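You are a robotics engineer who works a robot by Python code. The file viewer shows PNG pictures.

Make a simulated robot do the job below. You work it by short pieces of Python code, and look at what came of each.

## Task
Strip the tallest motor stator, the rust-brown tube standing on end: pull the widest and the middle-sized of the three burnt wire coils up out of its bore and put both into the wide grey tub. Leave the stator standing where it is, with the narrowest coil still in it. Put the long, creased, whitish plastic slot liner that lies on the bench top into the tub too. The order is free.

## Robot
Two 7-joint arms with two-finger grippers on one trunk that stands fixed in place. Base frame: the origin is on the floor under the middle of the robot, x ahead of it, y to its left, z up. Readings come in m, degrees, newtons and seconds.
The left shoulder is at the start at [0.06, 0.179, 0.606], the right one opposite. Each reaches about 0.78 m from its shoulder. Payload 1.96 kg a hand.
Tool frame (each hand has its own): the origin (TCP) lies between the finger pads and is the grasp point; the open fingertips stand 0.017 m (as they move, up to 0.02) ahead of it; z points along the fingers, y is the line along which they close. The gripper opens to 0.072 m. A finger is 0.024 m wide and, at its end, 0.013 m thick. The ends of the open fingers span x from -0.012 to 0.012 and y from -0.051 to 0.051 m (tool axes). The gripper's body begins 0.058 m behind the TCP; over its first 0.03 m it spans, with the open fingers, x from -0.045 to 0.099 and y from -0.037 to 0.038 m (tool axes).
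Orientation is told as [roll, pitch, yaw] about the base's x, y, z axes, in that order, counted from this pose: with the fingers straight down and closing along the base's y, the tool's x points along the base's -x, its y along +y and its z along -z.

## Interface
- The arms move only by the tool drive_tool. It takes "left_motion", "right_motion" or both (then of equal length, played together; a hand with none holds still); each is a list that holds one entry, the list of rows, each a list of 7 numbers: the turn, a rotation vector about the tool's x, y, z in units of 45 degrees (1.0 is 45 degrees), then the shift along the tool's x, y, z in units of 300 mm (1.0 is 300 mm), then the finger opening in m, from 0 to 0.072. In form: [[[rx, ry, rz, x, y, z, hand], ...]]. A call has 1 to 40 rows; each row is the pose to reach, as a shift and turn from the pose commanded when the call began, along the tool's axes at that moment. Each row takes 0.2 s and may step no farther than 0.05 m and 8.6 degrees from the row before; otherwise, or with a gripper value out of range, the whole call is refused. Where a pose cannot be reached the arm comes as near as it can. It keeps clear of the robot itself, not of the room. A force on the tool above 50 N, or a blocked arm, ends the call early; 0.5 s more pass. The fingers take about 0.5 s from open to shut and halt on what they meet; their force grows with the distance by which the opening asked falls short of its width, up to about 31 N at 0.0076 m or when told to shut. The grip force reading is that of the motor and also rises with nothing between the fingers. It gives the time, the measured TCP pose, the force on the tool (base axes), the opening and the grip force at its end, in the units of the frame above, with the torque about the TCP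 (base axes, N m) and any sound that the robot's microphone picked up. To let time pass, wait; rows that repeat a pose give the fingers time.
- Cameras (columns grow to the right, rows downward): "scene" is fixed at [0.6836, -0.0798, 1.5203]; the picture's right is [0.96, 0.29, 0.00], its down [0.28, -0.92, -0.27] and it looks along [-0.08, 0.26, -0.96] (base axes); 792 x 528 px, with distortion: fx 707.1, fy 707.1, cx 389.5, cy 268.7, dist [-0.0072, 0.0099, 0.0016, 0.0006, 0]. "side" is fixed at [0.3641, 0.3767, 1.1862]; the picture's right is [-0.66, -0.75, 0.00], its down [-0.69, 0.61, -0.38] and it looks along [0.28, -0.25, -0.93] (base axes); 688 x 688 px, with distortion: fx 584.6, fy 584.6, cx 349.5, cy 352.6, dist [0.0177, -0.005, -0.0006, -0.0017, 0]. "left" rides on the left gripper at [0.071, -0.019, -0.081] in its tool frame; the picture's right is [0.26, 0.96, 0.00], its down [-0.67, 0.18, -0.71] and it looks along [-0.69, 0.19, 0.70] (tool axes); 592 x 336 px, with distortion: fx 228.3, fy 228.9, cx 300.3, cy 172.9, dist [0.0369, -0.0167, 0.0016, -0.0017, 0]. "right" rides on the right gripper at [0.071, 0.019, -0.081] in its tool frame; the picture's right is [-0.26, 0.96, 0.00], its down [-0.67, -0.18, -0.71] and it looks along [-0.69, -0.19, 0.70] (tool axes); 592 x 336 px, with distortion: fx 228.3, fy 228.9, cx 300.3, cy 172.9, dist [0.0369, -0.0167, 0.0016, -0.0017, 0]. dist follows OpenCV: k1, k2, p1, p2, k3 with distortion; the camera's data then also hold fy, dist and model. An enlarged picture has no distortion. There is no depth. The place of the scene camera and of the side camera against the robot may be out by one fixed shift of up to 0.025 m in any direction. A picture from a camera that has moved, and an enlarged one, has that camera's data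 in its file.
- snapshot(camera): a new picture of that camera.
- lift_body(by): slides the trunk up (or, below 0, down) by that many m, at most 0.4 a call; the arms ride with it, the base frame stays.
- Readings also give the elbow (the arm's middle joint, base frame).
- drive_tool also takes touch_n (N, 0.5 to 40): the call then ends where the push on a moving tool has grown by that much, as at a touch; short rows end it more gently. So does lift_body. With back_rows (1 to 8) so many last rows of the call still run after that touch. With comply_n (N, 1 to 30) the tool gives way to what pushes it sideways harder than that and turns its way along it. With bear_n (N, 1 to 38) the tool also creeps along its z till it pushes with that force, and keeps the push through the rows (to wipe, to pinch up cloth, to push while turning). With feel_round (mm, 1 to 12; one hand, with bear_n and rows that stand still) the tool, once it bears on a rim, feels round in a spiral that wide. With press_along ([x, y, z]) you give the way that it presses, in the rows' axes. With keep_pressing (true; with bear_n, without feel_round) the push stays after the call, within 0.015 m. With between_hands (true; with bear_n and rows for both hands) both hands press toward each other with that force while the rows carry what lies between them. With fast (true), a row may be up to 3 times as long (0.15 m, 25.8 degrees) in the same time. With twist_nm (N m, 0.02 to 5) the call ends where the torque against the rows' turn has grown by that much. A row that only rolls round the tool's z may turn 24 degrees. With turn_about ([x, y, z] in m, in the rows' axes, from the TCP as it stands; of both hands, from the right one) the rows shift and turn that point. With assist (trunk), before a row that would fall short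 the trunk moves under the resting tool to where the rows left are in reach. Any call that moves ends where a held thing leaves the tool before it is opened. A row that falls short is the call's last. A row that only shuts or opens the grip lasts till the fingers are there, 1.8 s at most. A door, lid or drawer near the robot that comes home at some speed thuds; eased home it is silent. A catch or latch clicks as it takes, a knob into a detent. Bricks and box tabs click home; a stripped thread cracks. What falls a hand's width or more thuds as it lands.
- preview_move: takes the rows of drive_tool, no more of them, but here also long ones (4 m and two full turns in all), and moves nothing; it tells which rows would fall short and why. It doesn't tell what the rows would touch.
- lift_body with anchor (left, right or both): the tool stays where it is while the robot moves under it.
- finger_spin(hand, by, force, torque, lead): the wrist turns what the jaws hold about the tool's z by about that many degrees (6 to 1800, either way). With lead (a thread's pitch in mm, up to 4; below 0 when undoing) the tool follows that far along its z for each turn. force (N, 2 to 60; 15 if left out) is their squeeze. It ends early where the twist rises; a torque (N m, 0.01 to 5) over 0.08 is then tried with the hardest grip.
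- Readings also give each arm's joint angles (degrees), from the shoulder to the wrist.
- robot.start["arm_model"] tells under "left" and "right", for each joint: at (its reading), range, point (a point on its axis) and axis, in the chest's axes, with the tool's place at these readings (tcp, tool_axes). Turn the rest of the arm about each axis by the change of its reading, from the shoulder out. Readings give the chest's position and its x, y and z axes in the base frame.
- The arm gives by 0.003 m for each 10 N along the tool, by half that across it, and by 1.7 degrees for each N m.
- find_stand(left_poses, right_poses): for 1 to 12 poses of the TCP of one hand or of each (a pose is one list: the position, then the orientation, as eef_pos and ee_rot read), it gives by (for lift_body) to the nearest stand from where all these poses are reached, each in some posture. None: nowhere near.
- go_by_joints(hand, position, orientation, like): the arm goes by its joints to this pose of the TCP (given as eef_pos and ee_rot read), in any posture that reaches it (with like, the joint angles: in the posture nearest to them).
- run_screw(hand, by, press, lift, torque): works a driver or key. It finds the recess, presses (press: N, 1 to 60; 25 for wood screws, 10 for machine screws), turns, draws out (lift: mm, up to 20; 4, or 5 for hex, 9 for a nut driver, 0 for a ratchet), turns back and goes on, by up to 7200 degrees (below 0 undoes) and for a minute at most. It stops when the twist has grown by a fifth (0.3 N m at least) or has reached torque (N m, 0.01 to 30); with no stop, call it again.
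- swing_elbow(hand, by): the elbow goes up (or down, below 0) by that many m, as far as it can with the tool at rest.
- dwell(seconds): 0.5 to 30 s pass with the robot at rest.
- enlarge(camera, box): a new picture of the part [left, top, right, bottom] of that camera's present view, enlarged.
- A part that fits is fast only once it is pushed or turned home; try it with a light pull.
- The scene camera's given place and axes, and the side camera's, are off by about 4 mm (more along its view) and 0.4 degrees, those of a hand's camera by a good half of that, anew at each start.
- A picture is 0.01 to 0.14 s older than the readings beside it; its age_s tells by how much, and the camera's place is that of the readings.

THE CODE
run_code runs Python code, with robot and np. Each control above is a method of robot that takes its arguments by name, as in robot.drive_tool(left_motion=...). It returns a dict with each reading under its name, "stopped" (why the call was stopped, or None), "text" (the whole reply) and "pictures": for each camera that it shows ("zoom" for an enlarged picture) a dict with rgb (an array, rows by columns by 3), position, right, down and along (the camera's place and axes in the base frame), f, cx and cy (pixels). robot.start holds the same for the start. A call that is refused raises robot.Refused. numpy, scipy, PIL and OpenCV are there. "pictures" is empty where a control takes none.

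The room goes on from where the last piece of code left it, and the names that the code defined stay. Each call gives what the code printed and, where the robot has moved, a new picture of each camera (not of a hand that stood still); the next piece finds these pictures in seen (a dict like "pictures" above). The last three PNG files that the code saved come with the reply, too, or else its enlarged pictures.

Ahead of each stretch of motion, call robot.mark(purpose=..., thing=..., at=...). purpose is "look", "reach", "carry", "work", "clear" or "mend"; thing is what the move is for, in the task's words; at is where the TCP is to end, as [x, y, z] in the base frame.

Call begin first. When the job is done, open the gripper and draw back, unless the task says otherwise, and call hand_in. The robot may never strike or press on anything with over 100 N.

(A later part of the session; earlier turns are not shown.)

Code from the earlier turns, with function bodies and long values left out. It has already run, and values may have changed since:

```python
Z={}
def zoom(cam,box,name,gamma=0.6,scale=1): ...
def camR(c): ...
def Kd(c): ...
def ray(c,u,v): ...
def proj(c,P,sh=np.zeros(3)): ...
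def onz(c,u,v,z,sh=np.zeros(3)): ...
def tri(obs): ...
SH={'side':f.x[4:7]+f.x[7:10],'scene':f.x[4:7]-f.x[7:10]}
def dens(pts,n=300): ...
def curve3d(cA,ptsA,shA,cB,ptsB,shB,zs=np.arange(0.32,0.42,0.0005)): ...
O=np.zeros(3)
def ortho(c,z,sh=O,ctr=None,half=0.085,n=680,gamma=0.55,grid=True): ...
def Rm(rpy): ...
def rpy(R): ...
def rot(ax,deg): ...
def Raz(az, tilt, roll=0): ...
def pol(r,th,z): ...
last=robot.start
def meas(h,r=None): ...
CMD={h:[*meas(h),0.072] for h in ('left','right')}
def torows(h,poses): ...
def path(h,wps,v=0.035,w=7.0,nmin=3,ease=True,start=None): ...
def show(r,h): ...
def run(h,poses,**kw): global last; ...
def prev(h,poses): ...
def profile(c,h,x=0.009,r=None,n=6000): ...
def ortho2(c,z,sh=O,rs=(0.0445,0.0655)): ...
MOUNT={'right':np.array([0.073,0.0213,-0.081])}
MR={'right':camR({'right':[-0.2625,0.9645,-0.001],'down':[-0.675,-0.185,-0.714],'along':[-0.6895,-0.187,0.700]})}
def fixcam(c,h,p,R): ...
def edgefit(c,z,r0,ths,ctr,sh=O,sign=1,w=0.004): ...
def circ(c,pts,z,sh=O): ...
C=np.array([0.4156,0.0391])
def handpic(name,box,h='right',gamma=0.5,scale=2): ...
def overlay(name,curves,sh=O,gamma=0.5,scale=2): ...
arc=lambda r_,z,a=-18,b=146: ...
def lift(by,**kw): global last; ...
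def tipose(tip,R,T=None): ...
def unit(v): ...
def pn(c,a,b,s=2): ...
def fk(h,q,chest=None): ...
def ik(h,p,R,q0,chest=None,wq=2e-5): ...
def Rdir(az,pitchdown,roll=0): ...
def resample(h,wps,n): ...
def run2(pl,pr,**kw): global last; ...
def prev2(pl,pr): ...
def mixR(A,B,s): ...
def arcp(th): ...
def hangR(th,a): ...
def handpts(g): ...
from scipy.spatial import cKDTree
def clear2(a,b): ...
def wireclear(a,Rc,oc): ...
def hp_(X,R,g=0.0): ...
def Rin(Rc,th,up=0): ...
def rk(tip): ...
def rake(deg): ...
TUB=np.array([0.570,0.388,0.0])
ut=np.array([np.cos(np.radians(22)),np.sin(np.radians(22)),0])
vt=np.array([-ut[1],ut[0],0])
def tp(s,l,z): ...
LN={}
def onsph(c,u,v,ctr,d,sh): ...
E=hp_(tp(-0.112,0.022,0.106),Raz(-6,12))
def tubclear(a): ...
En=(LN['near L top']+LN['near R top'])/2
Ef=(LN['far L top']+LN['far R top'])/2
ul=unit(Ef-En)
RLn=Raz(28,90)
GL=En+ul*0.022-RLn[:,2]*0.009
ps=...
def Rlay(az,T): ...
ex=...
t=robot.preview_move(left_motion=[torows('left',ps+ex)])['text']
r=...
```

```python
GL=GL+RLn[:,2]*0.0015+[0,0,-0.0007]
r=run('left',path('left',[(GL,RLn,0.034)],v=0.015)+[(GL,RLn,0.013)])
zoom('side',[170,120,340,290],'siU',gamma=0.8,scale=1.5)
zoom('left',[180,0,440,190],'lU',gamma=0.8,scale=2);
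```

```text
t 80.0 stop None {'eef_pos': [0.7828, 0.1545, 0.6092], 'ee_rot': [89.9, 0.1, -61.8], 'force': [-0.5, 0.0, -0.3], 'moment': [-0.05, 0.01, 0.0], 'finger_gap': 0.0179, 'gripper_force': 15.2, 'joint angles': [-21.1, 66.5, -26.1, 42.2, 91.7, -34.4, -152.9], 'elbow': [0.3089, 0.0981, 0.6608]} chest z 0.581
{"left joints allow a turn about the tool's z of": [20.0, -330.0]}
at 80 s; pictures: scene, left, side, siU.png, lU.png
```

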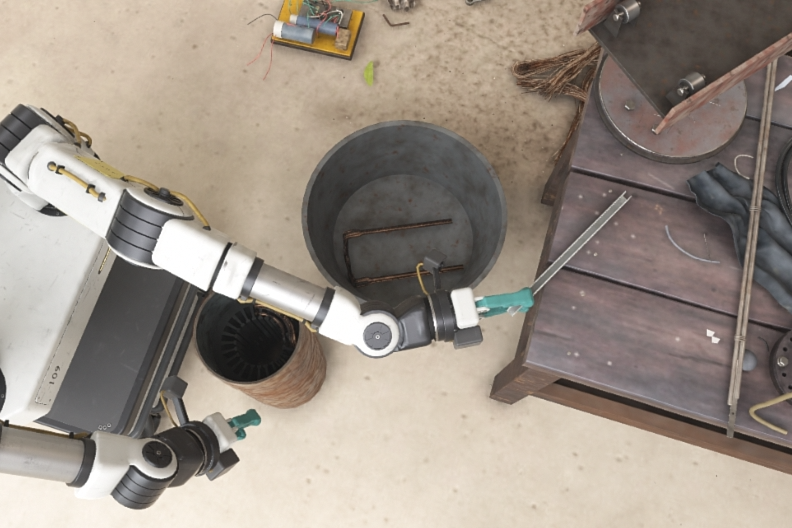

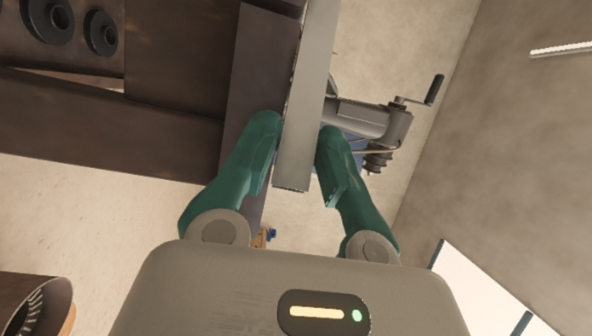

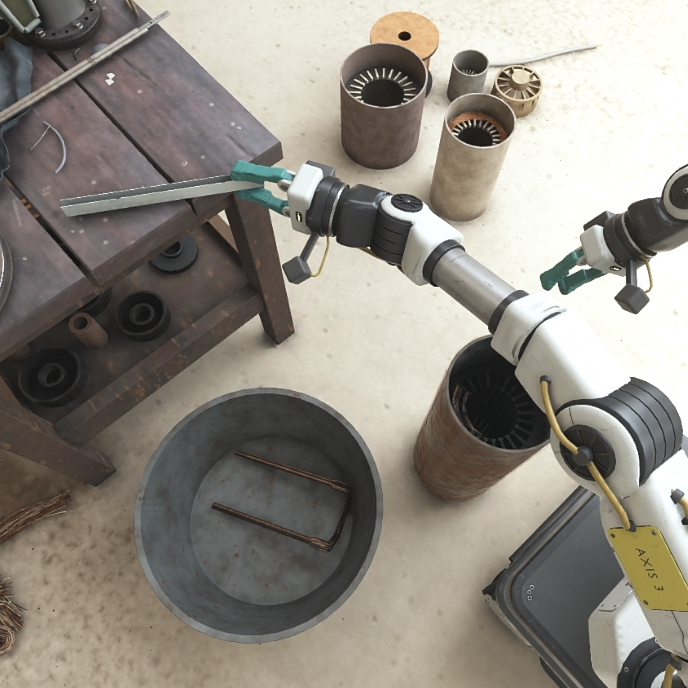

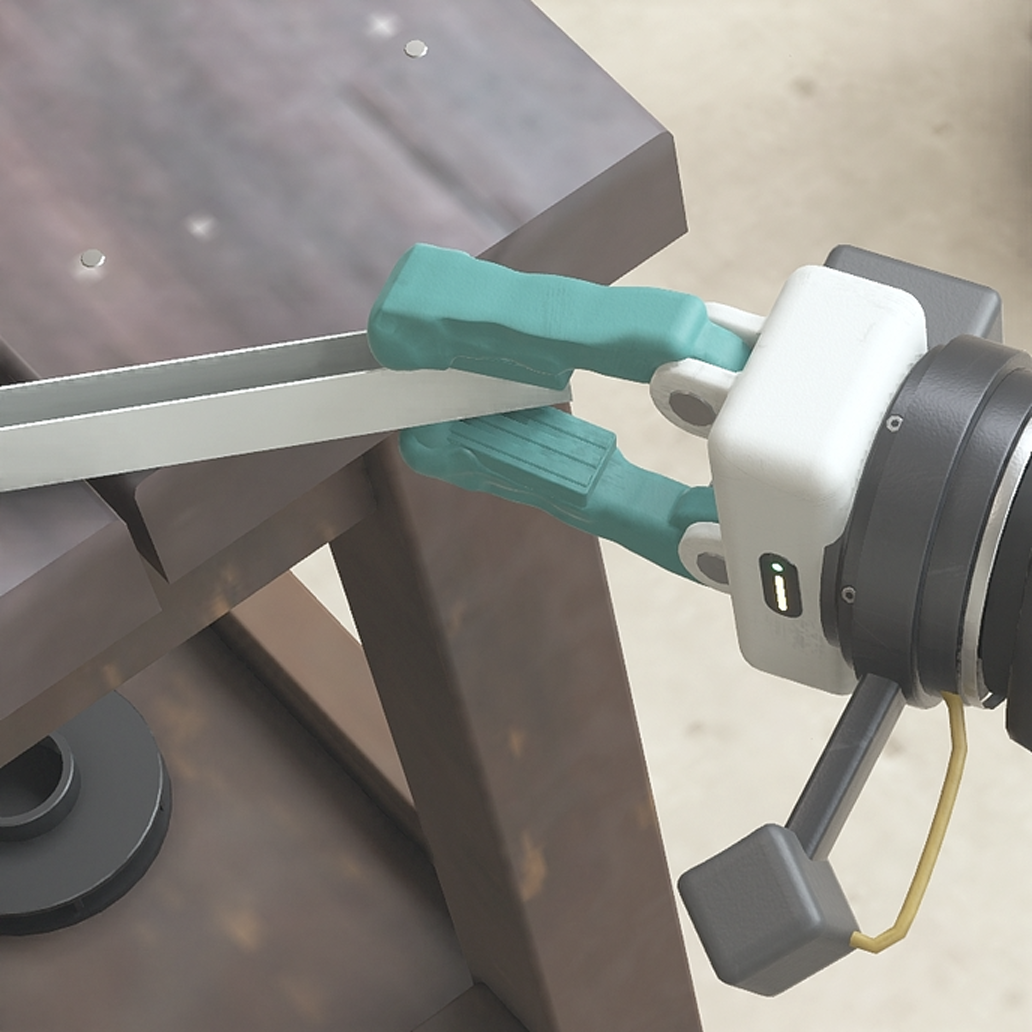

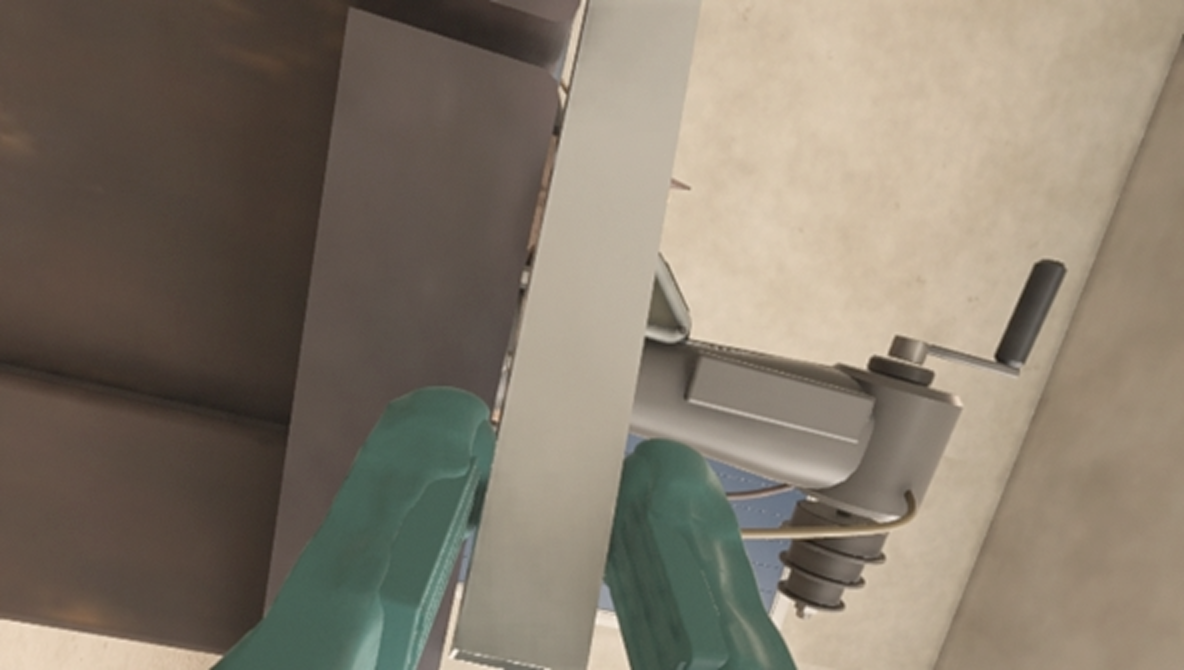

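```python
LF=RLn.T@(Ef+[0,0,0.005]-GL);LNr=RLn.T@(En-GL);g=0.013
RY=Rlay(47,35)
far=tp(0.09,0.10,0.016);PE=far-RY@LF;print(PE,(PE-TUB)@ut,(PE-TUB)@vt,tubclear((PE,RY,0.03)))
ps=path('left',[(GL+[-0.02,0.005,0.02],RLn,g),([0.67,0.20,0.63],Raz(25,88),g),([0.555,0.29,0.44],mixR(RLn,RY,0.55),g),(PE+[0,0,0.06],RY,g)],v=0.032,w=6)
t=robot.preview_move(left_motion=[torows('left',ps+[(PE,RY,g)])])['text'];print(t,len(ps))
q=np.array(last['left_joint angles'])
for i,a in enumerate(ps):
    q,e=ik('left',a[0],a[1],q)
    if i%2==0 or i==len(ps)-1: print(q.round(0),fk('left',q)[2][3].round(2),fk('left',q)[2][5].round(2),(a[0]+a[1]@LF).round(3),clear2(a,CMD['right']).round(2))
if 'every row' in t:
    robot.mark(purpose='carry',thing='slot liner, into the wide grey tub',at=PE.round(4).tolist())
    r=run('left',ps)
    zoom('scene',[295,110,515,320],'scT',gamma=0.7,scale=1.5)
    zoom('side',[130,385,390,645],'siT',gamma=0.7,scale=1.5)
    p,R,_=CMD['left']
    for n,sh in (('scT',SH['scene']),('siT',SH['side'])): overlay(n,[(np.array([p+R@LF]),(255,0,0))],sh,0.7,1.5)
```

```text
[0.47785924 0.37466808 0.10039886] -0.09042565168609783 0.022155391029252534 0.012
every row is in reach 25
[ -22.   64.  -27.   47.   90.  -34. -151.] [0.3  0.09 0.67] [0.61 0.07 0.62] [0.886 0.341 0.624] 0.19
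[ -30.   50.  -33.   72.   73.  -33. -131.] [0.27 0.08 0.73] [0.56 0.09 0.63] [0.84  0.356 0.634] 0.18
[ -33.   36.  -33.   94.   54.  -35. -115.] [0.23 0.09 0.78] [0.5  0.12 0.64] [0.791 0.377 0.63 ] 0.18
[ -31.   27.  -33.  108.   39.  -34. -111.] [0.2  0.12 0.81] [0.46 0.16 0.63] [0.756 0.398 0.6  ] 0.19
[ -29.   26.  -33.  115.   29.  -31. -111.] [0.2  0.12 0.81] [0.43 0.18 0.61] [0.739 0.411 0.554] 0.2
[ -26.   27.  -33.  118.   22.  -27. -113.] [0.2  0.13 0.81] [0.42 0.2  0.59] [0.726 0.422 0.504] 0.21
[ -23.   31.  -32.  119.   15.  -25. -115.] [0.22 0.13 0.8 ] [0.42 0.21 0.57] [0.712 0.434 0.447] 0.23
[ -19.   37.  -31.  120.    9.  -24. -116.] [0.24 0.13 0.78] [0.41 0.23 0.53] [0.693 0.449 0.384] 0.25
[ -15.   45.  -29.  118.    5.  -24. -118.] [0.27 0.14 0.75] [0.4  0.25 0.49] [0.674 0.465 0.318] 0.27
[ -12.   54.  -28.  115.    2.  -24. -119.] [0.3  0.14 0.72] [0.4  0.26 0.44] [0.656 0.48  0.251] 0.3
[ -11.   64.  -28.  108.    1.  -22. -121.] [0.32 0.15 0.67] [0.4  0.28 0.4 ] [0.639 0.494 0.184] 0.33
[  -9.   76.  -28.  100.    0.  -19. -123.] [0.33 0.15 0.62] [0.4  0.29 0.35] [0.624 0.507 0.115] 0.36
[  -8.   83.  -29.   93.    1.  -16. -124.] [0.33 0.15 0.59] [0.4  0.3  0.31] [0.616 0.514 0.076] 0.37
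t 85.4 stop None {'eef_pos': [0.4771, 0.3739, 0.1608], 'ee_rot': [0.1, 35.2, -132.9], 'force': [0.5, -0.3, 0.5], 'moment': [0.0, 0.01, 0.02], 'finger_gap': 0.0179, 'gripper_force': 15.0, 'joint angles': [-10.8, 83.4, -30.8, 93.9, -3.1, -16.2, -117.4], 'elbow': [0.3325, 0.1486, 0.5814]} chest z 0.5802
{"left joints allow a turn about the tool's z of": [130.0, -360.0]}
at 85 s; pictures: scene, left, side, siT.png, scT_ov.png, siT_ov.png
```

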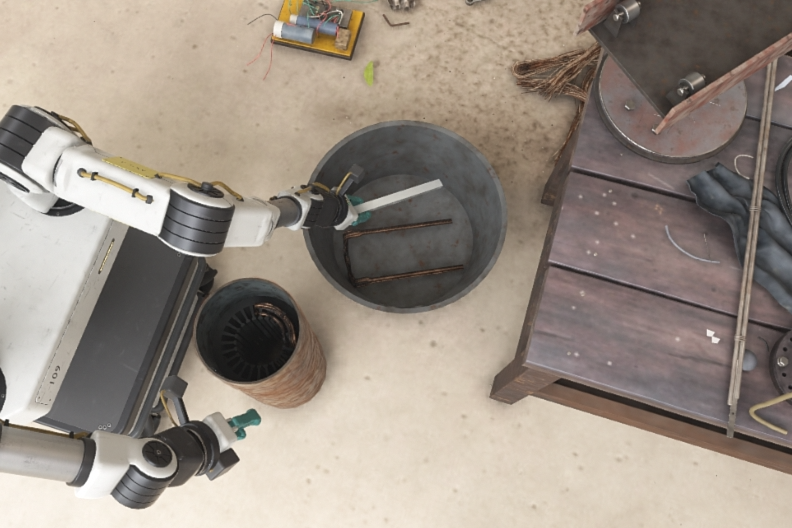

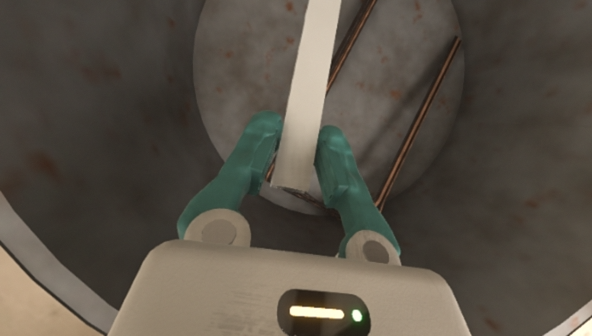

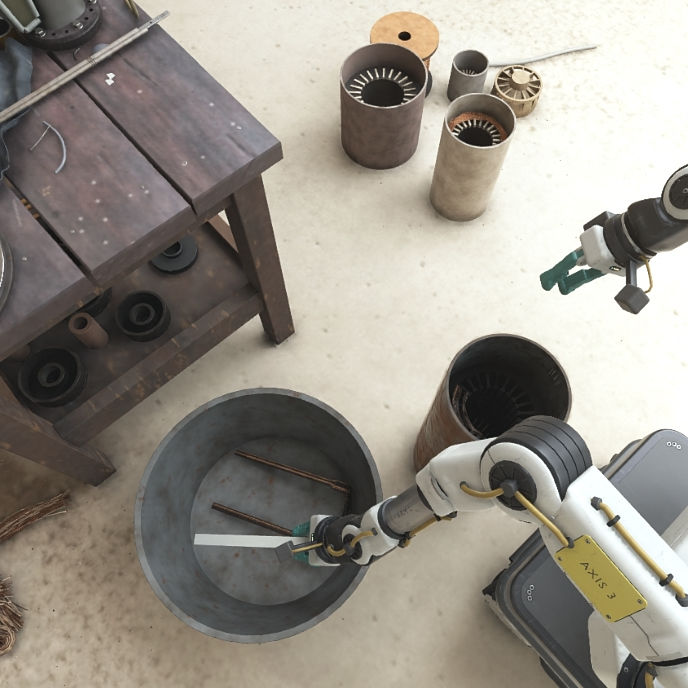

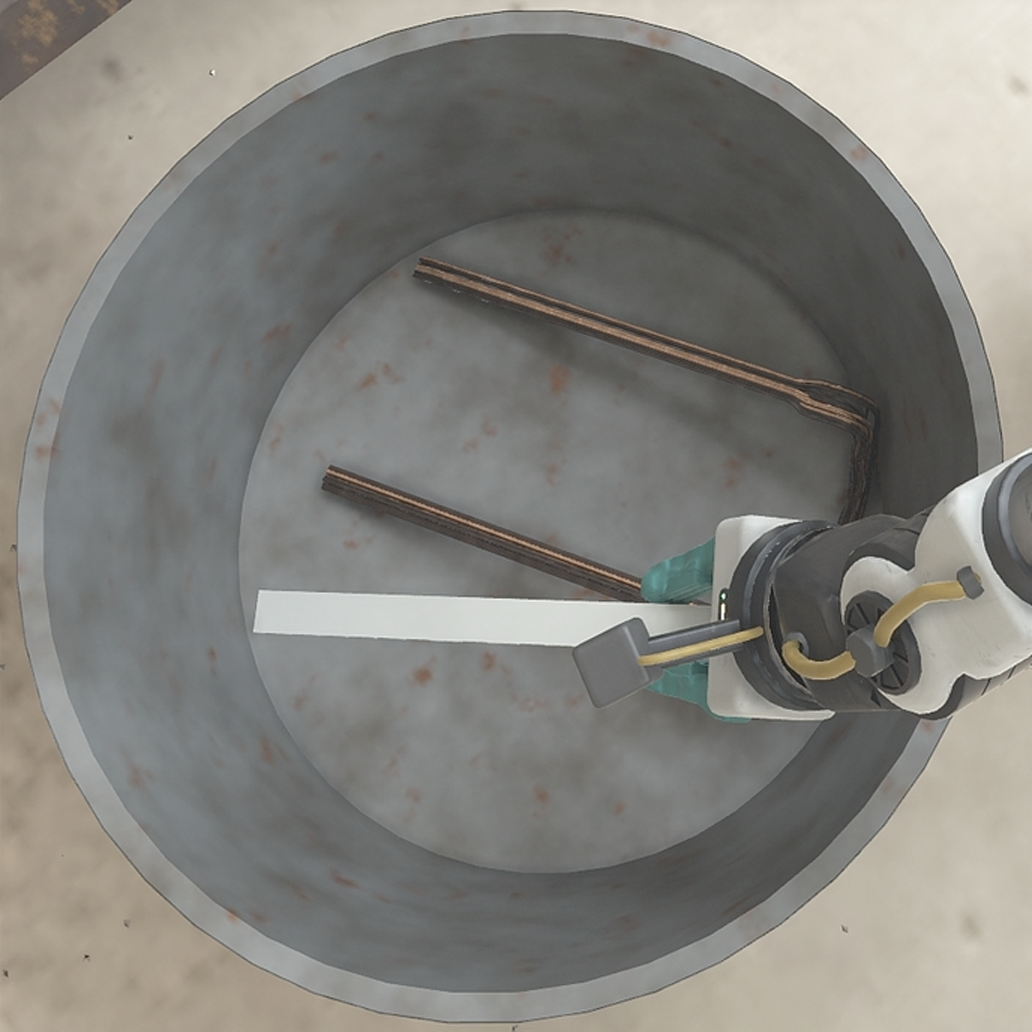

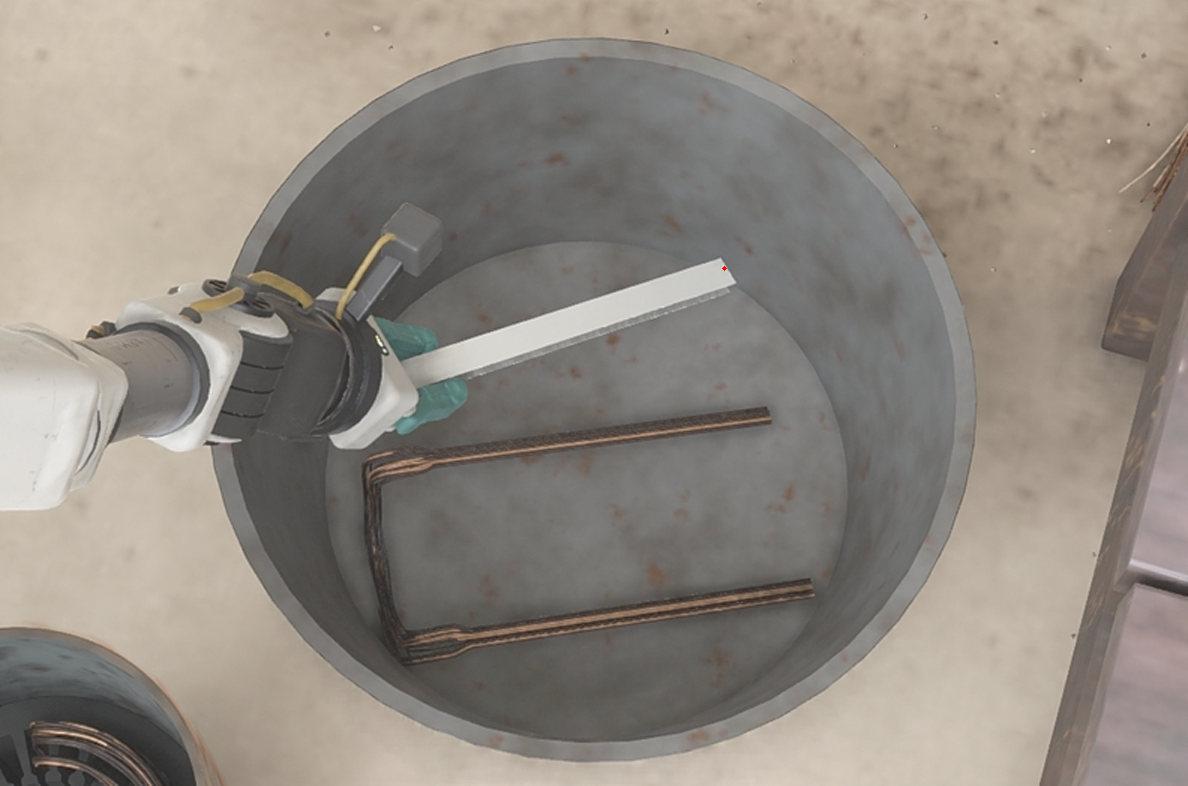

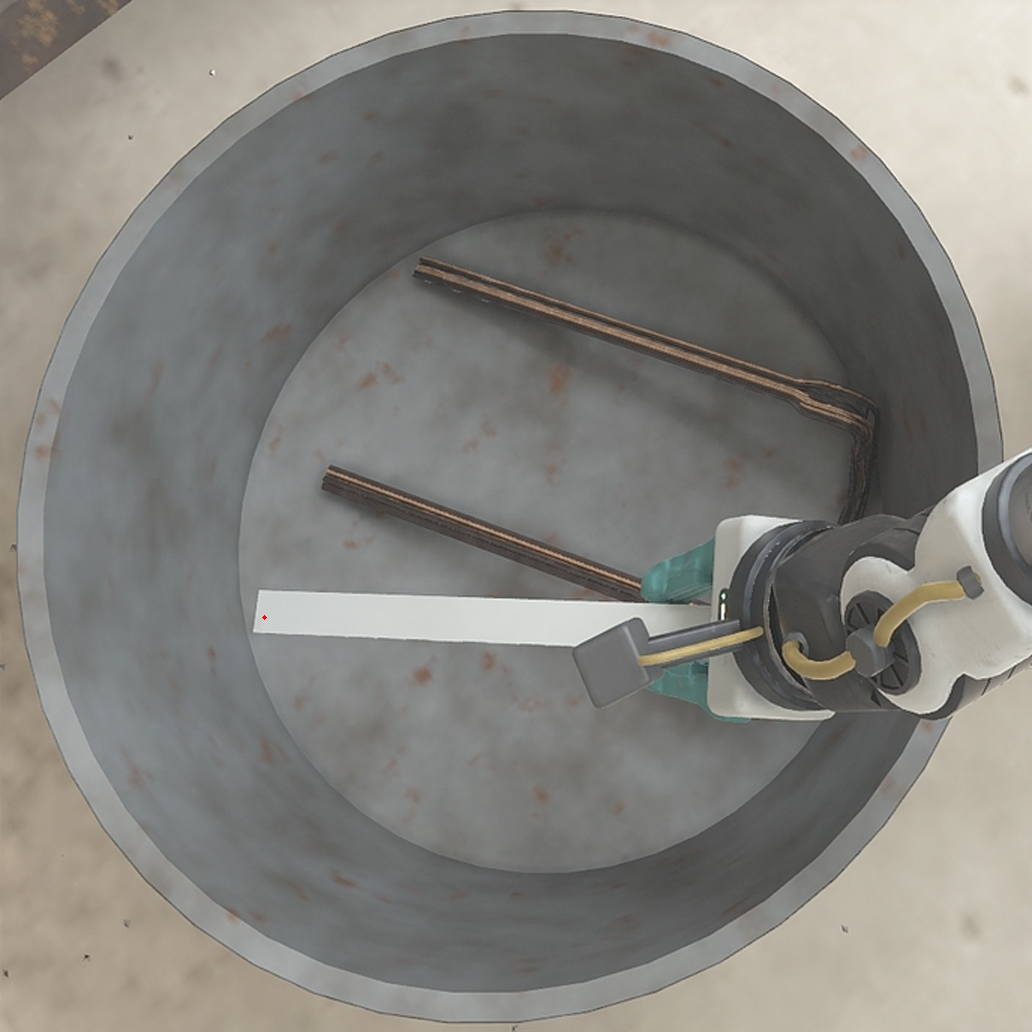

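```python
RY=Rlay(33,33)
far=tp(0.105,0.088,0.013);PE=far-RY@LF;print(PE,(PE-TUB)@ut,(PE-TUB)@vt,tubclear((PE,RY,0.03)))
ps=path('left',[(PE,RY,g)],v=0.015)
q=np.array(last['left_joint angles'])
ring=np.array([pol(0.085,t,0.43) for t in range(0,360,5)])
def armrim(h,q,chest=None):
    P=fk(h,q,chest)[2];S=np.vstack([np.linspace(P[1],P[3],15),np.linspace(P[3],P[4],8),np.linspace(P[4],P[5],15)]);return cKDTree(ring).query(S)[0].min()
print('now',armrim('left',q))
for a in ps: q,e=ik('left',a[0],a[1],q)
print('end',armrim('left',q),q.round(0))
t=robot.preview_move(left_motion=[torows('left',ps)])['text'];print(t)
if 'every row' in t and armrim('left',q)>0.085 and tubclear((PE,RY,0.03))>0.008:
    r=run('left',ps)
```

```text
[0.46912367 0.40839783 0.1042024 ] -0.08588973789266251 0.056701478898451015 0.008
now 0.09362204183538445
end 0.1319894605944547 [   3.   93.  -28.   82.  -19.  -25. -122.]
every row is in reach
at 85 s; pictures: scene, side
```

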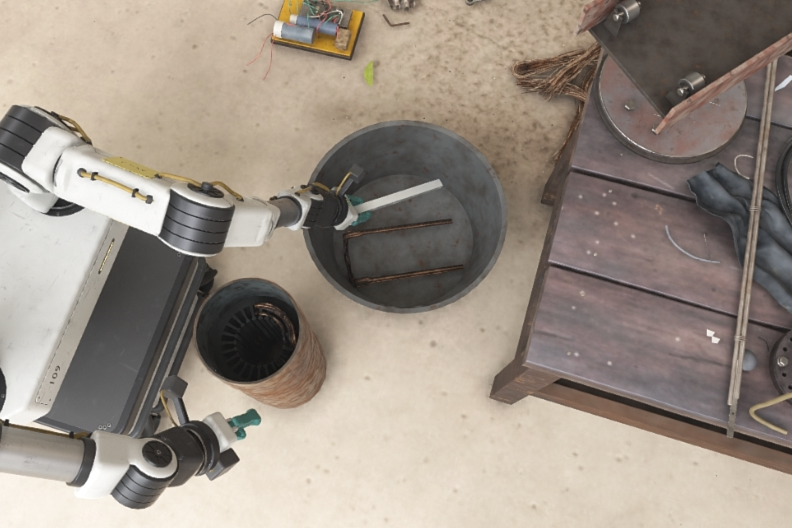

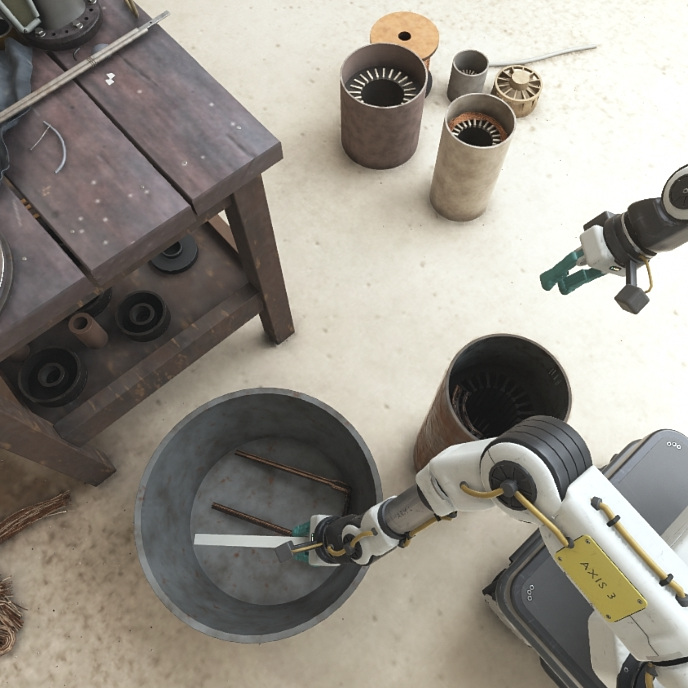

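```python
RY=Rlay(35,33)
far=tp(0.117,0.078,0.013);PE=far-RY@LF;print(PE,(PE-TUB)@ut,(PE-TUB)@vt,tubclear((PE,RY,0.03)))
ps=path('left',[(PE,RY,g)],v=0.015)
q=np.array(last['left_joint angles'])
for a in ps: q,e=ik('left',a[0],a[1],q)
print('end',armrim('left',q),q.round(0))
LP_=(np.array([0.33,0.52,0.42]),Rlay(70,15),0.032)
ps2=[(PE,RY,0.032)];ps2+=path('left',[(PE+[-0.01,0.005,0.07],RY,0.032),(PE+[-0.05,0.05,0.18],mixR(RY,LP_[1],0.4),0.032),LP_],start=ps2[-1])
m=[]
for a in ps2: q,e=ik('left',a[0],a[1],q);m.append(armrim('left',q))
print(min(m),q.round(0),fk('left',q)[2][3].round(2),min(tubclear(a) for a in ps2))
t=robot.preview_move(left_motion=[torows('left',ps+ps2)])['text'];print(t)
if 'every row' in t and min(m)>0.085 and min(tubclear(a) for a in ps+ps2)>0.012:
    robot.mark(purpose='carry',thing='slot liner, into the wide grey tub',at=PE.round(4).tolist())
    r=run('left',ps)
    if not r['stopped']:
        robot.mark(purpose='clear',thing='slot liner, left in the tub',at=LP_[0].tolist())
        r=run('left',ps2)
    zoom('scene',[295,110,515,320],'scT',gamma=0.7,scale=1.5)
    zoom('scene',[240,295,305,360],'scMid',gamma=0.5,scale=2)
    zoom('side',[445,378,510,448],'siMid',gamma=0.5,scale=2)
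```

```text
[0.487605   0.39791484 0.1042024 ] -0.07268115038802976 0.04005858933372206 0.026
end 0.12366607646729465 [   2.   93.  -27.   79.  -17.  -20. -121.]
0.12366746701070494 [  61.   27.   13.  111.  -22.   31. -142.] [0.14 0.31 0.81] 0.026
every row is in reach
t 87.8 stop None {'eef_pos': [0.4873, 0.3972, 0.1025], 'ee_rot': [0.0, 33.1, -145.1], 'force': [-0.6, 0.6, -0.1], 'moment': [0.01, 0.01, 0.0], 'finger_gap': 0.0179, 'gripper_force': 15.3, 'joint angles': [1.0, 93.5, -27.4, 78.8, -16.8, -20.0, -120.5], 'elbow': [0.3257, 0.1984, 0.5336]} chest z 0.5802
{"left joints allow a turn about the tool's z of": [100.0, -350.0]}
t 91.5 stop None {'eef_pos': [0.3296, 0.5202, 0.4198], 'ee_rot': [-0.2, 15.0, -110.2], 'force': [0.3, 0.8, -0.6], 'moment': [-0.05, 0.02, -0.02], 'finger_gap': 0.0319, 'gripper_force': 0.0, 'joint angles': [66.4, 27.4, 19.5, 111.0, -27.7, 31.5, -137.8], 'elbow': [0.1321, 0.3149, 0.8042]} chest z 0.5797
{"left joints allow a turn about the tool's z of": [60.0, -360.0]}
at 92 s; pictures: scene, left, side, scT.png, scMid.png, siMid.png
```

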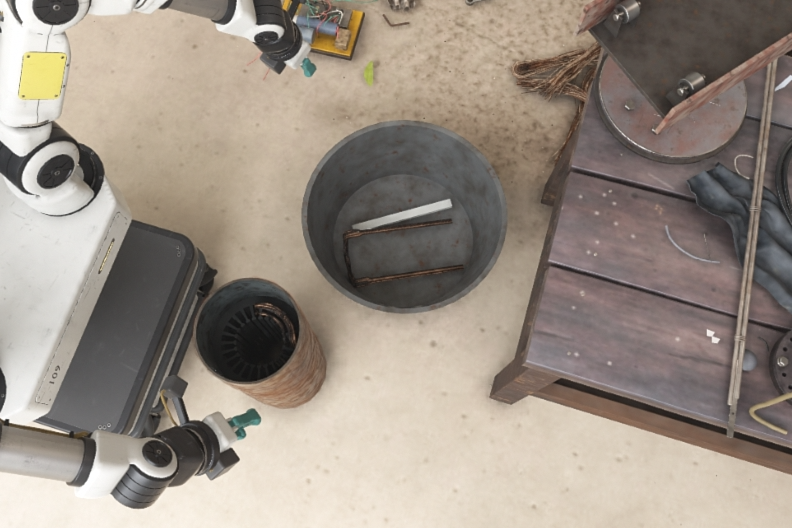

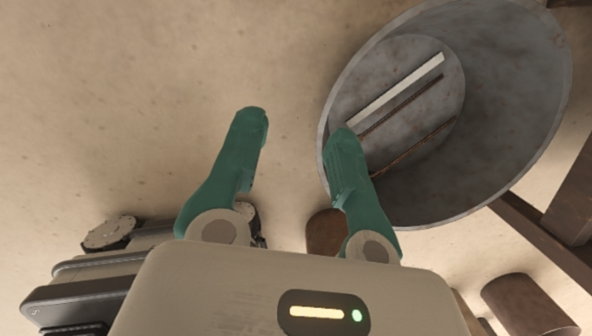

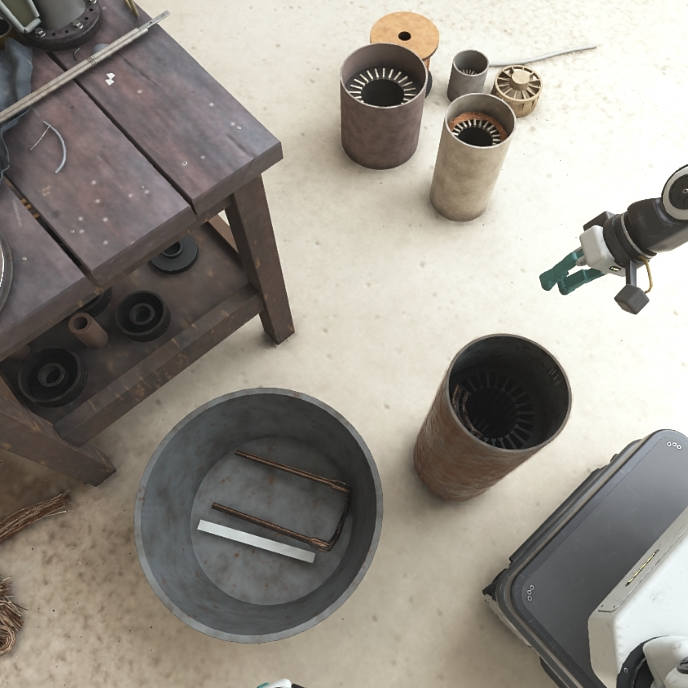

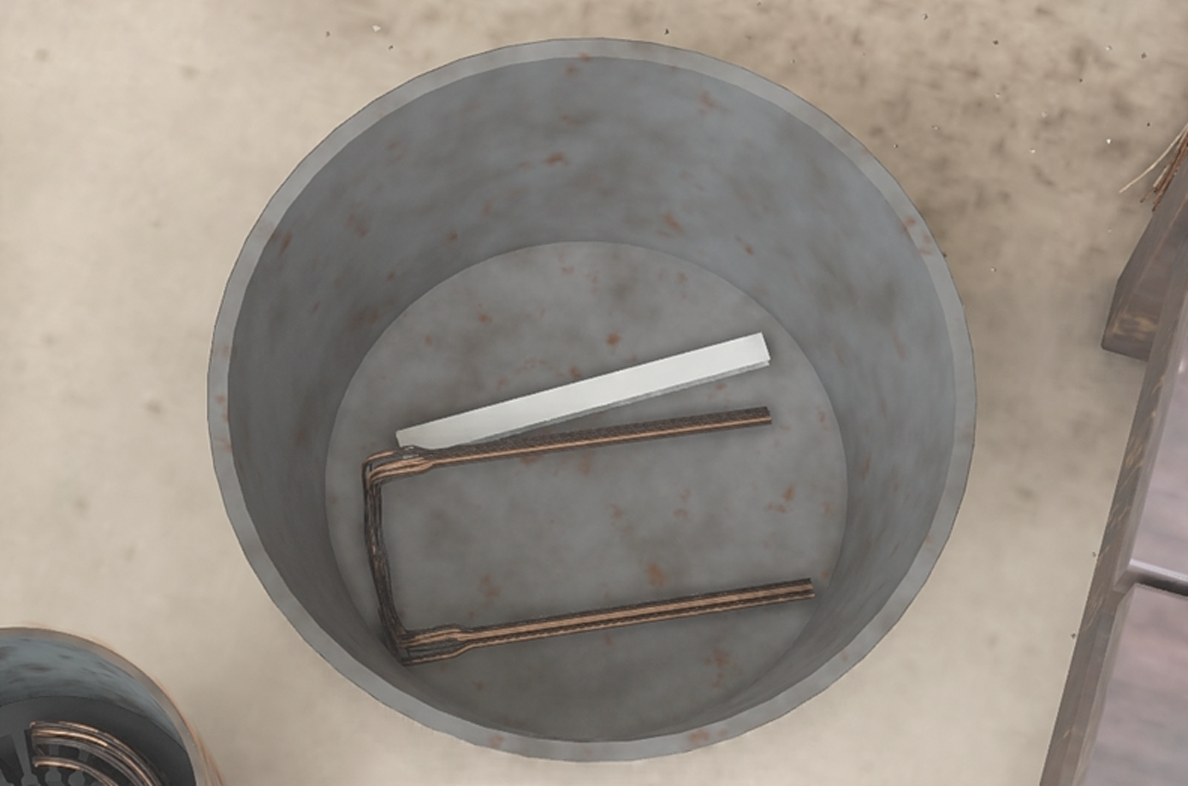

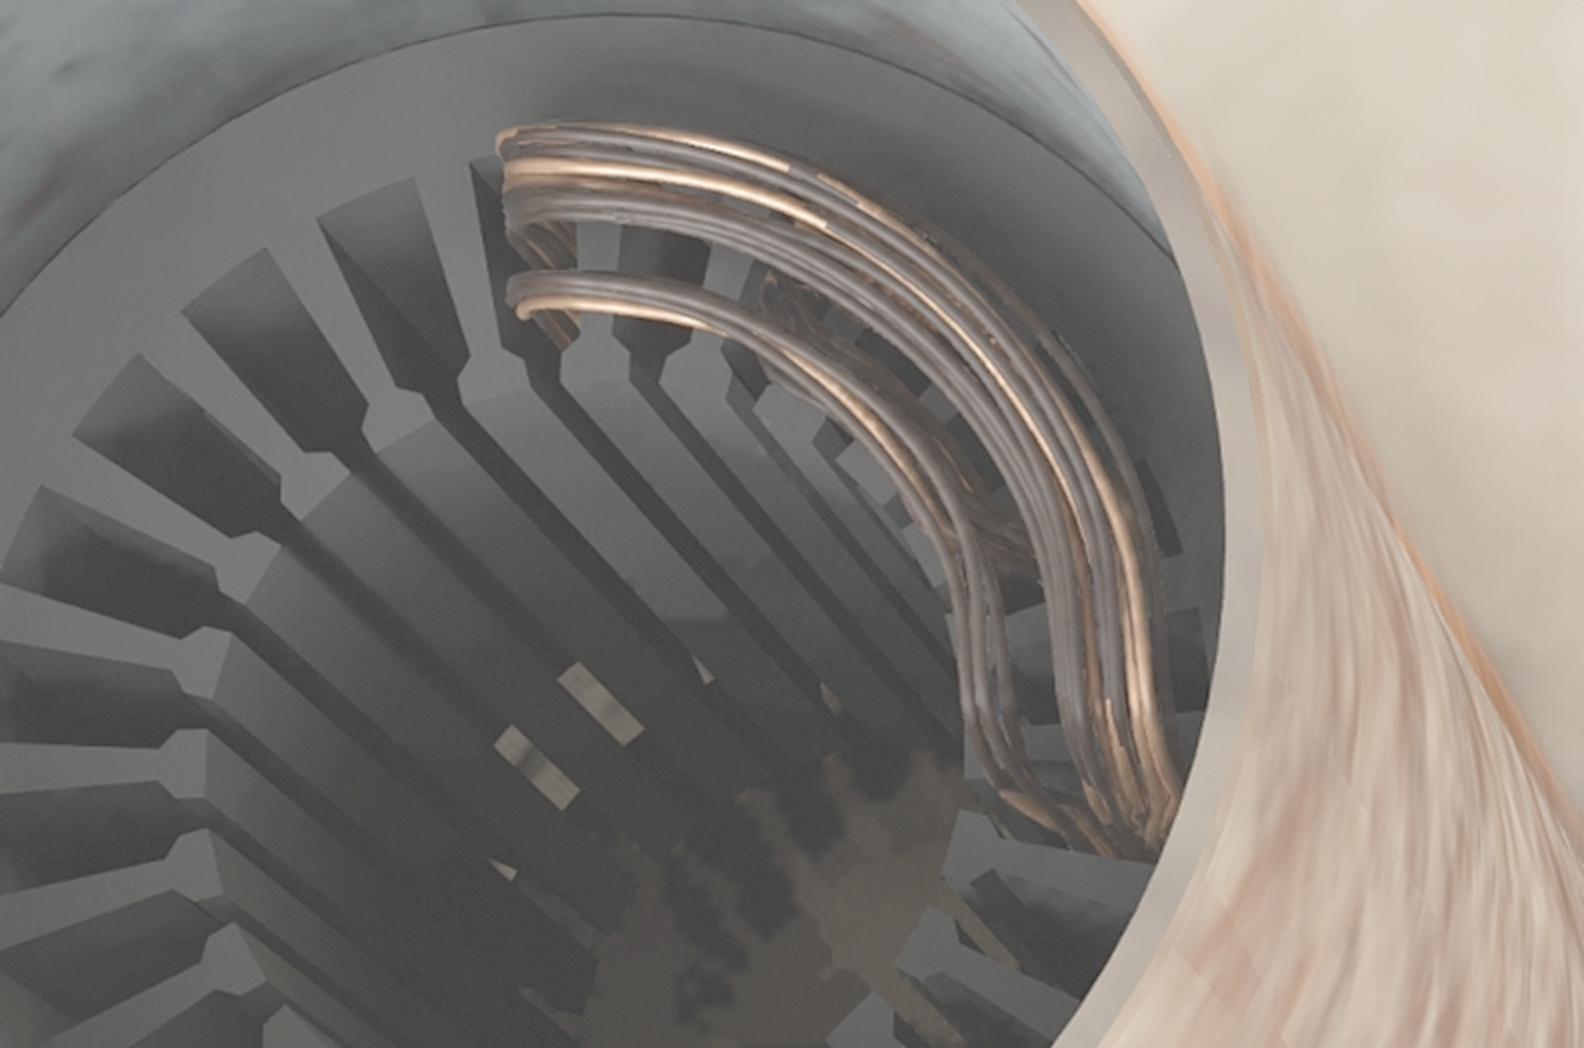

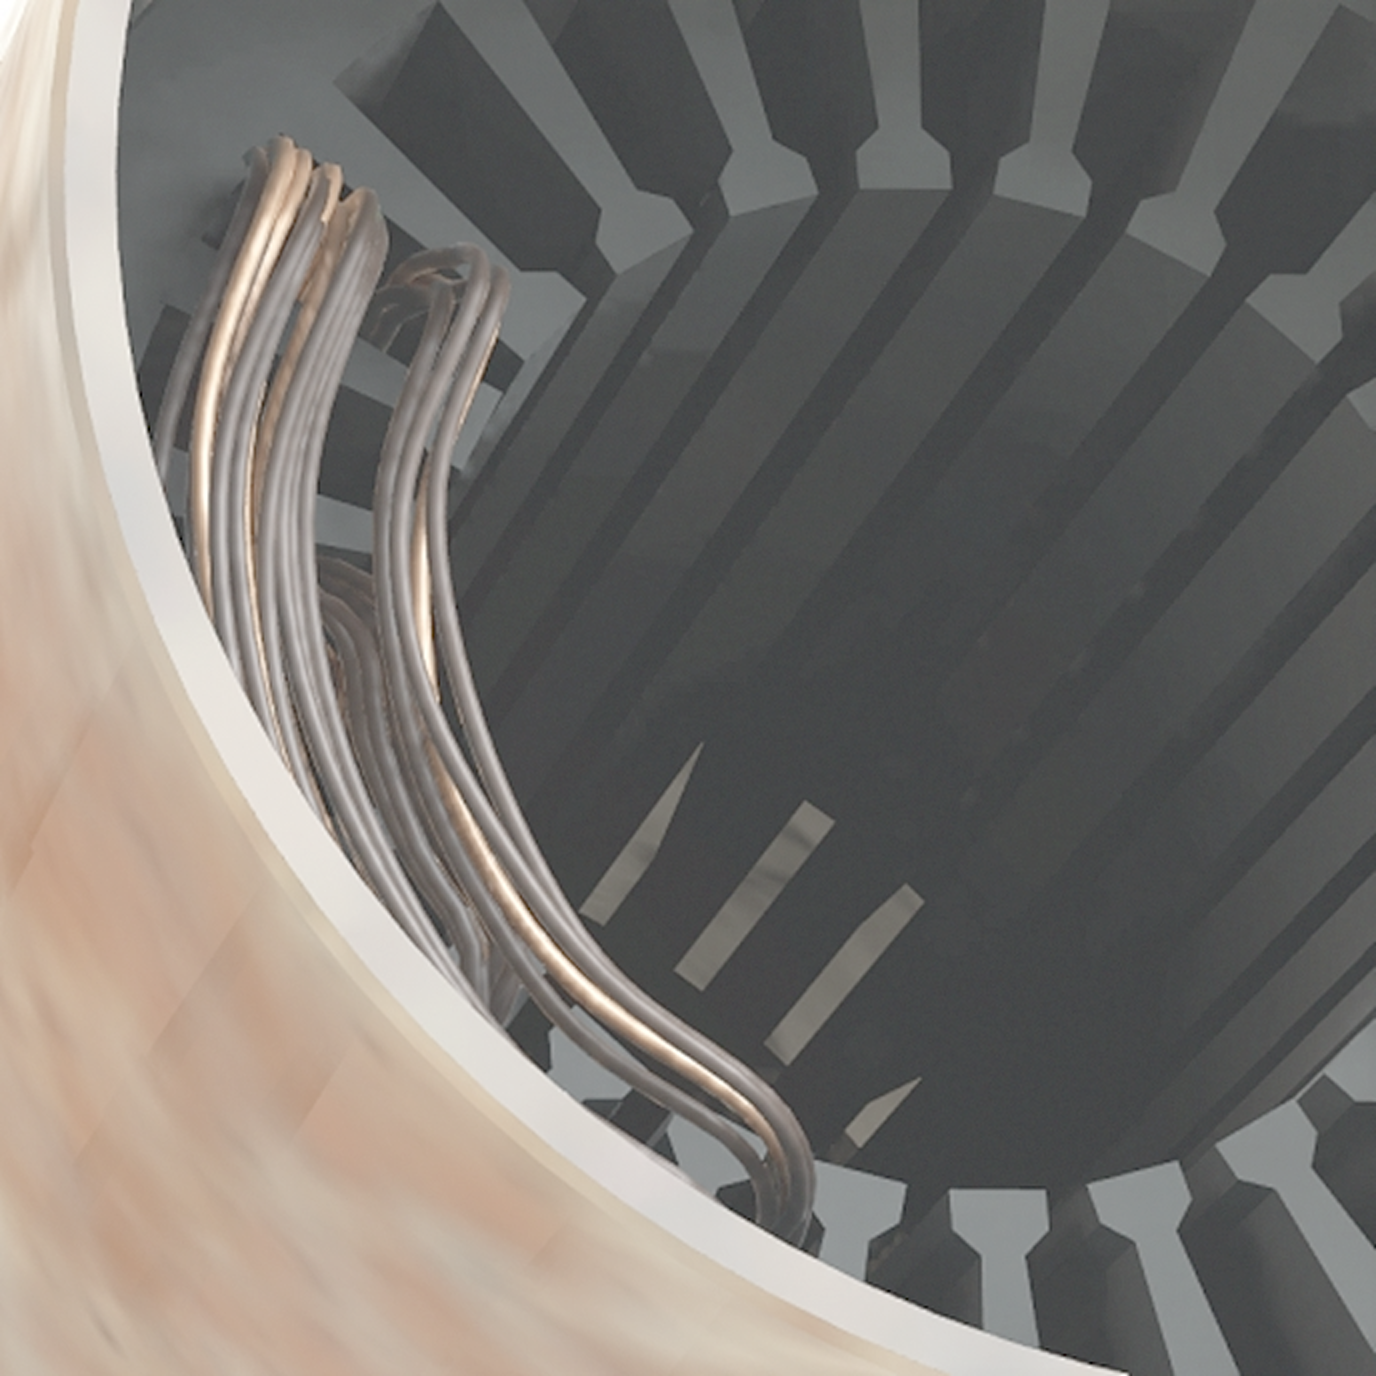

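```python
sc_in=np.array([(525,310),(580,305),(650,313),(720,331),(790,356),(850,403),(905,465),(945,530),(962,610),(968,700),(985,770)])/2
si_in=np.array([(423,540),(426,640),(445,780),(490,880),(545,955),(620,1020),(700,1078),(750,1112)])/2
curve3d(Z['siMid'],si_in,SH['side'],Z['scMid'],sc_in,SH['scene'],np.arange(0.325,0.365,0.0003));print()
sc_o=np.array([(820,178),(900,232),(990,310),(1070,415),(1118,510),(1135,600),(1143,700),(1160,790)])/2
si_o=np.array([(275,165),(235,280),(210,400),(202,500),(205,580)])/2
curve3d(Z['siMid'],si_o,SH['side'],Z['scMid'],sc_o,SH['scene'],np.arange(0.325,0.365,0.0003));print()
def pl_(X): return 'r %.4f th %.1f z %.4f'%(np.hypot(*(X[:2]-C)),np.degrees(np.arctan2(X[1]-C[1],X[0]-C[0])),X[2])
for z in (0.326,): print('slot',pl_(onz(Z['scMid'],544/2,385/2,z,SH['scene'])),pl_(onz(Z['scMid'],740/2,405/2,z,SH['scene'])),pl_(onz(Z['siMid'],603/2,286/2,z,SH['side'])))
for z in (0.33,0.333,0.336,0.339): print('narrow',pl_(onz(Z['scMid'],768/2,285/2,z,SH['scene'])),'|',pl_(onz(Z['siMid'],345/2,575/2,z,SH['side'])))
print('core',tri([(Z['siMid'],618/2,274/2,SH['side']),(Z['scMid'],960/2,810/2,SH['scene'])]))
cs=MR['right'];cm=MOUNT['right']
cube=np.array([cm+cs[0]*a+cs[1]*b+cs[2]*c for a in np.linspace(-.013,.013,9) for b in np.linspace(-.013,.013,9) for c in np.linspace(-.026,0,9)])
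print('cube',cube.min(0).round(3),cube.max(0).round(3))
def tubeclear(P):
    rr=np.hypot(*(P[:,:2]-C).T);dr=np.maximum(0.0795-rr,rr-0.085);dz=P[:,2]-0.429
    return np.where(dz>0,np.hypot(np.maximum(dr,0),dz),np.where(dr>0,dr,np.maximum(dr,dz))).min()
for T in (10,13,16):
  for z0 in (0.367,0.355,0.351):
    for r0,g_ in ((0.052,0.018),(0.054,0.009)):
        R=Raz(64,T);p=pol(r0,64,z0);hp0=handpts(g_);hp0=hp0[hp0[:,0]<0.05]
        parts={'fing':hp0[hp0[:,2]>-0.057],'body':hp0[(hp0[:,2]<=-0.057)&(hp0[:,0]>-0.0181)],'box':hp0[hp0[:,0]<-0.0181],'cam':cube}
        print(T,z0,r0,{k:round(tubeclear(v@R.T+p)*1000,1).item() for k,v in parts.items()})
```

```text
[0.4494 0.0663 0.3379] r 0.0434 th 38.8 err 1.0 0.325 0.349
[0.4433 0.0736 0.343 ] r 0.0442 th 51.2 err 0.2 0.339 0.346
[0.435  0.079  0.3391] r 0.0444 th 64.1 err 0.3 0.337 0.341
[0.4273 0.082  0.3391] r 0.0445 th 74.8 err 0.4 0.338 0.341
[0.4205 0.0832 0.3394] r 0.0444 th 83.7 err 0.6 0.338 0.341
[0.4132 0.0831 0.3409] r 0.0441 th 93.1 err 0.3 0.339 0.342
[0.4061 0.0819 0.3412] r 0.0439 th 102.5 err 0.3 0.34 0.342
[0.4019 0.0809 0.3409] r 0.0440 th 108.2 err 0.4 0.34 0.342

[0.4746 0.0632 0.3649] r 0.0638 th 22.2 err 3.1 0.357 0.365
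[0.4704 0.0714 0.3634] r 0.0636 th 30.5 err 4.4 0.348 0.365
[0.4671 0.0734 0.3463] r 0.0619 th 33.7 err 2.7 0.33 0.36
[0.4619 0.0794 0.346 ] r 0.0614 th 41.0 err 0.2 0.325 0.352
[0.4572 0.0842 0.3475] r 0.0614 th 47.4 err 0.1 0.344 0.351

slot r 0.0392 th 116.1 z 0.3260 r 0.0394 th 85.1 z 0.3260 r 0.0402 th -3.4 z 0.3260
narrow r 0.0518 th 87.0 z 0.3300 | r 0.0479 th 40.2 z 0.3300
narrow r 0.0513 th 86.2 z 0.3330 | r 0.0483 th 41.3 z 0.3330
narrow r 0.0509 th 85.4 z 0.3360 | r 0.0488 th 42.5 z 0.3360
narrow r 0.0505 th 84.6 z 0.3390 | r 0.0493 th 43.6 z 0.3390
core (array([0.45615808, 0.04154193, 0.33944537]), [0.0022, 0.0022])
cube [ 0.061  0.006 -0.108] [ 0.103  0.041 -0.072]
10 0.367 0.052 {'fing': -0.2, 'body': 1.6, 'box': 5.1, 'cam': 17.3}
10 0.367 0.054 {'fing': -2.0, 'body': 1.1, 'box': 3.5, 'cam': 18.0}
10 0.355 0.052 {'fing': -0.2, 'body': -1.4, 'box': 5.1, 'cam': 8.5}
10 0.355 0.054 {'fing': -2.0, 'body': -2.6, 'box': 3.4, 'cam': 9.1}
10 0.351 0.052 {'fing': -0.2, 'body': -1.4, 'box': 5.1, 'cam': 5.6}
10 0.351 0.054 {'fing': -2.0, 'body': -2.6, 'box': 3.4, 'cam': 6.3}
13 0.367 0.052 {'fing': -0.8, 'body': 3.5, 'box': 7.6, 'cam': 15.8}
13 0.367 0.054 {'fing': 0.8, 'body': 2.9, 'box': 6.1, 'cam': 16.5}
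13 0.355 0.052 {'fing': -0.8, 'body': 1.9, 'box': 7.6, 'cam': 6.8}
13 0.355 0.054 {'fing': 0.8, 'body': -0.1, 'box': 6.1, 'cam': 7.5}
13 0.351 0.052 {'fing': -0.8, 'body': 1.9, 'box': 7.6, 'cam': 3.7}
13 0.351 0.054 {'fing': 0.8, 'body': -0.1, 'box': 6.1, 'cam': 4.4}
16 0.367 0.052 {'fing': -1.5, 'body': 6.6, 'box': 10.2, 'cam': 14.4}
16 0.367 0.054 {'fing': 0.8, 'body': 5.2, 'box': 8.6, 'cam': 14.9}
16 0.355 0.052 {'fing': -1.5, 'body': 5.2, 'box': 10.2, 'cam': 5.1}
16 0.355 0.054 {'fing': 0.8, 'body': 3.3, 'box': 8.6, 'cam': 5.7}
16 0.351 0.052 {'fing': -1.5, 'body': 5.2, 'box': 10.2, 'cam': 2.3}
16 0.351 0.054 {'fing': 0.8, 'body': 3.3, 'box': 8.6, 'cam': 2.6}
at 92 s; pictures: none, as the robot has not moved
```

```python
G2=Raz(63.7,14.5)@rot([0,1,0],2)
for r0,g_ in ((0.0513,0.018),(0.0537,0.009)):
    p=pol(r0,63.7,0.3525);hp0=handpts(g_);hp0=hp0[hp0[:,0]<0.05]
    parts={'fing':hp0[hp0[:,2]>-0.057],'body':hp0[(hp0[:,2]<=-0.057)&(hp0[:,0]>-0.0181)],'box':hp0[hp0[:,0]<-0.0181],'cam':cube}
    print({k:round(tubeclear(v@G2.T+p)*1000,1).item() for k,v in parts.items()},G2[2,0].round(3))
print(CMD['right'][0],last['right_eef_pos'])
ps=path('right',[(pol(0.025,50,0.49),mixR(CMD['right'][1],G2,0.8),0.017),(pol(0.045,63.7,0.445),G2,0.017)],v=0.03,ease=True)
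ps+=path('right',[(pol(0.0505,63.7,0.378),G2,0.017)],v=0.014,start=ps[-1],ease=False)
t=robot.preview_move(right_motion=[torows('right',ps)])['text'];print(t)
if 'every row' in t and G2[2,0]>0:
    robot.mark(purpose='reach',thing='middle-sized burnt wire coil',at=pol(0.0535,63.7,0.3525).round(4).tolist())
    r=run('right',ps)
    handpic('rV',[170,10,420,210])
    overlay('rV',[(arc(.0625,.346,11,116),(255,0,0)),(arc(.0443,.340,11,116),(0,255,0)),(arc(.04,.326,-180,180),(0,0,255)),(arc(.08,.429,-180,180),(255,255,0))])
```

```text
{'fing': -0.5, 'body': 3.6, 'box': 7.8, 'cam': 4.2} 0.034
{'fing': 1.5, 'body': 1.2, 'box': 6.0, 'cam': 5.0} 0.034
[ 0.47   -0.1     0.4957] [0.4692, -0.1002, 0.4944]
every row is in reach
t 94.7 stop None {'eef_pos': [0.438, 0.0829, 0.3762], 'ee_rot': [14.2, 1.9, -25.9], 'force': [-0.2, 0.9, 0.4], 'moment': [-0.02, 0.01, 0.02], 'finger_gap': 0.0167, 'gripper_force': 0.1, 'joint angles': [-17.1, 38.4, 16.7, 102.0, -1.3, 29.8, 56.6], 'elbow': [0.2419, -0.1093, 0.7725]} chest z 0.5801
{"right joints allow a turn about the tool's z of": [160.0, -270.0]}
at 95 s; pictures: scene, right, side, rV.png, rV_ov.png
```

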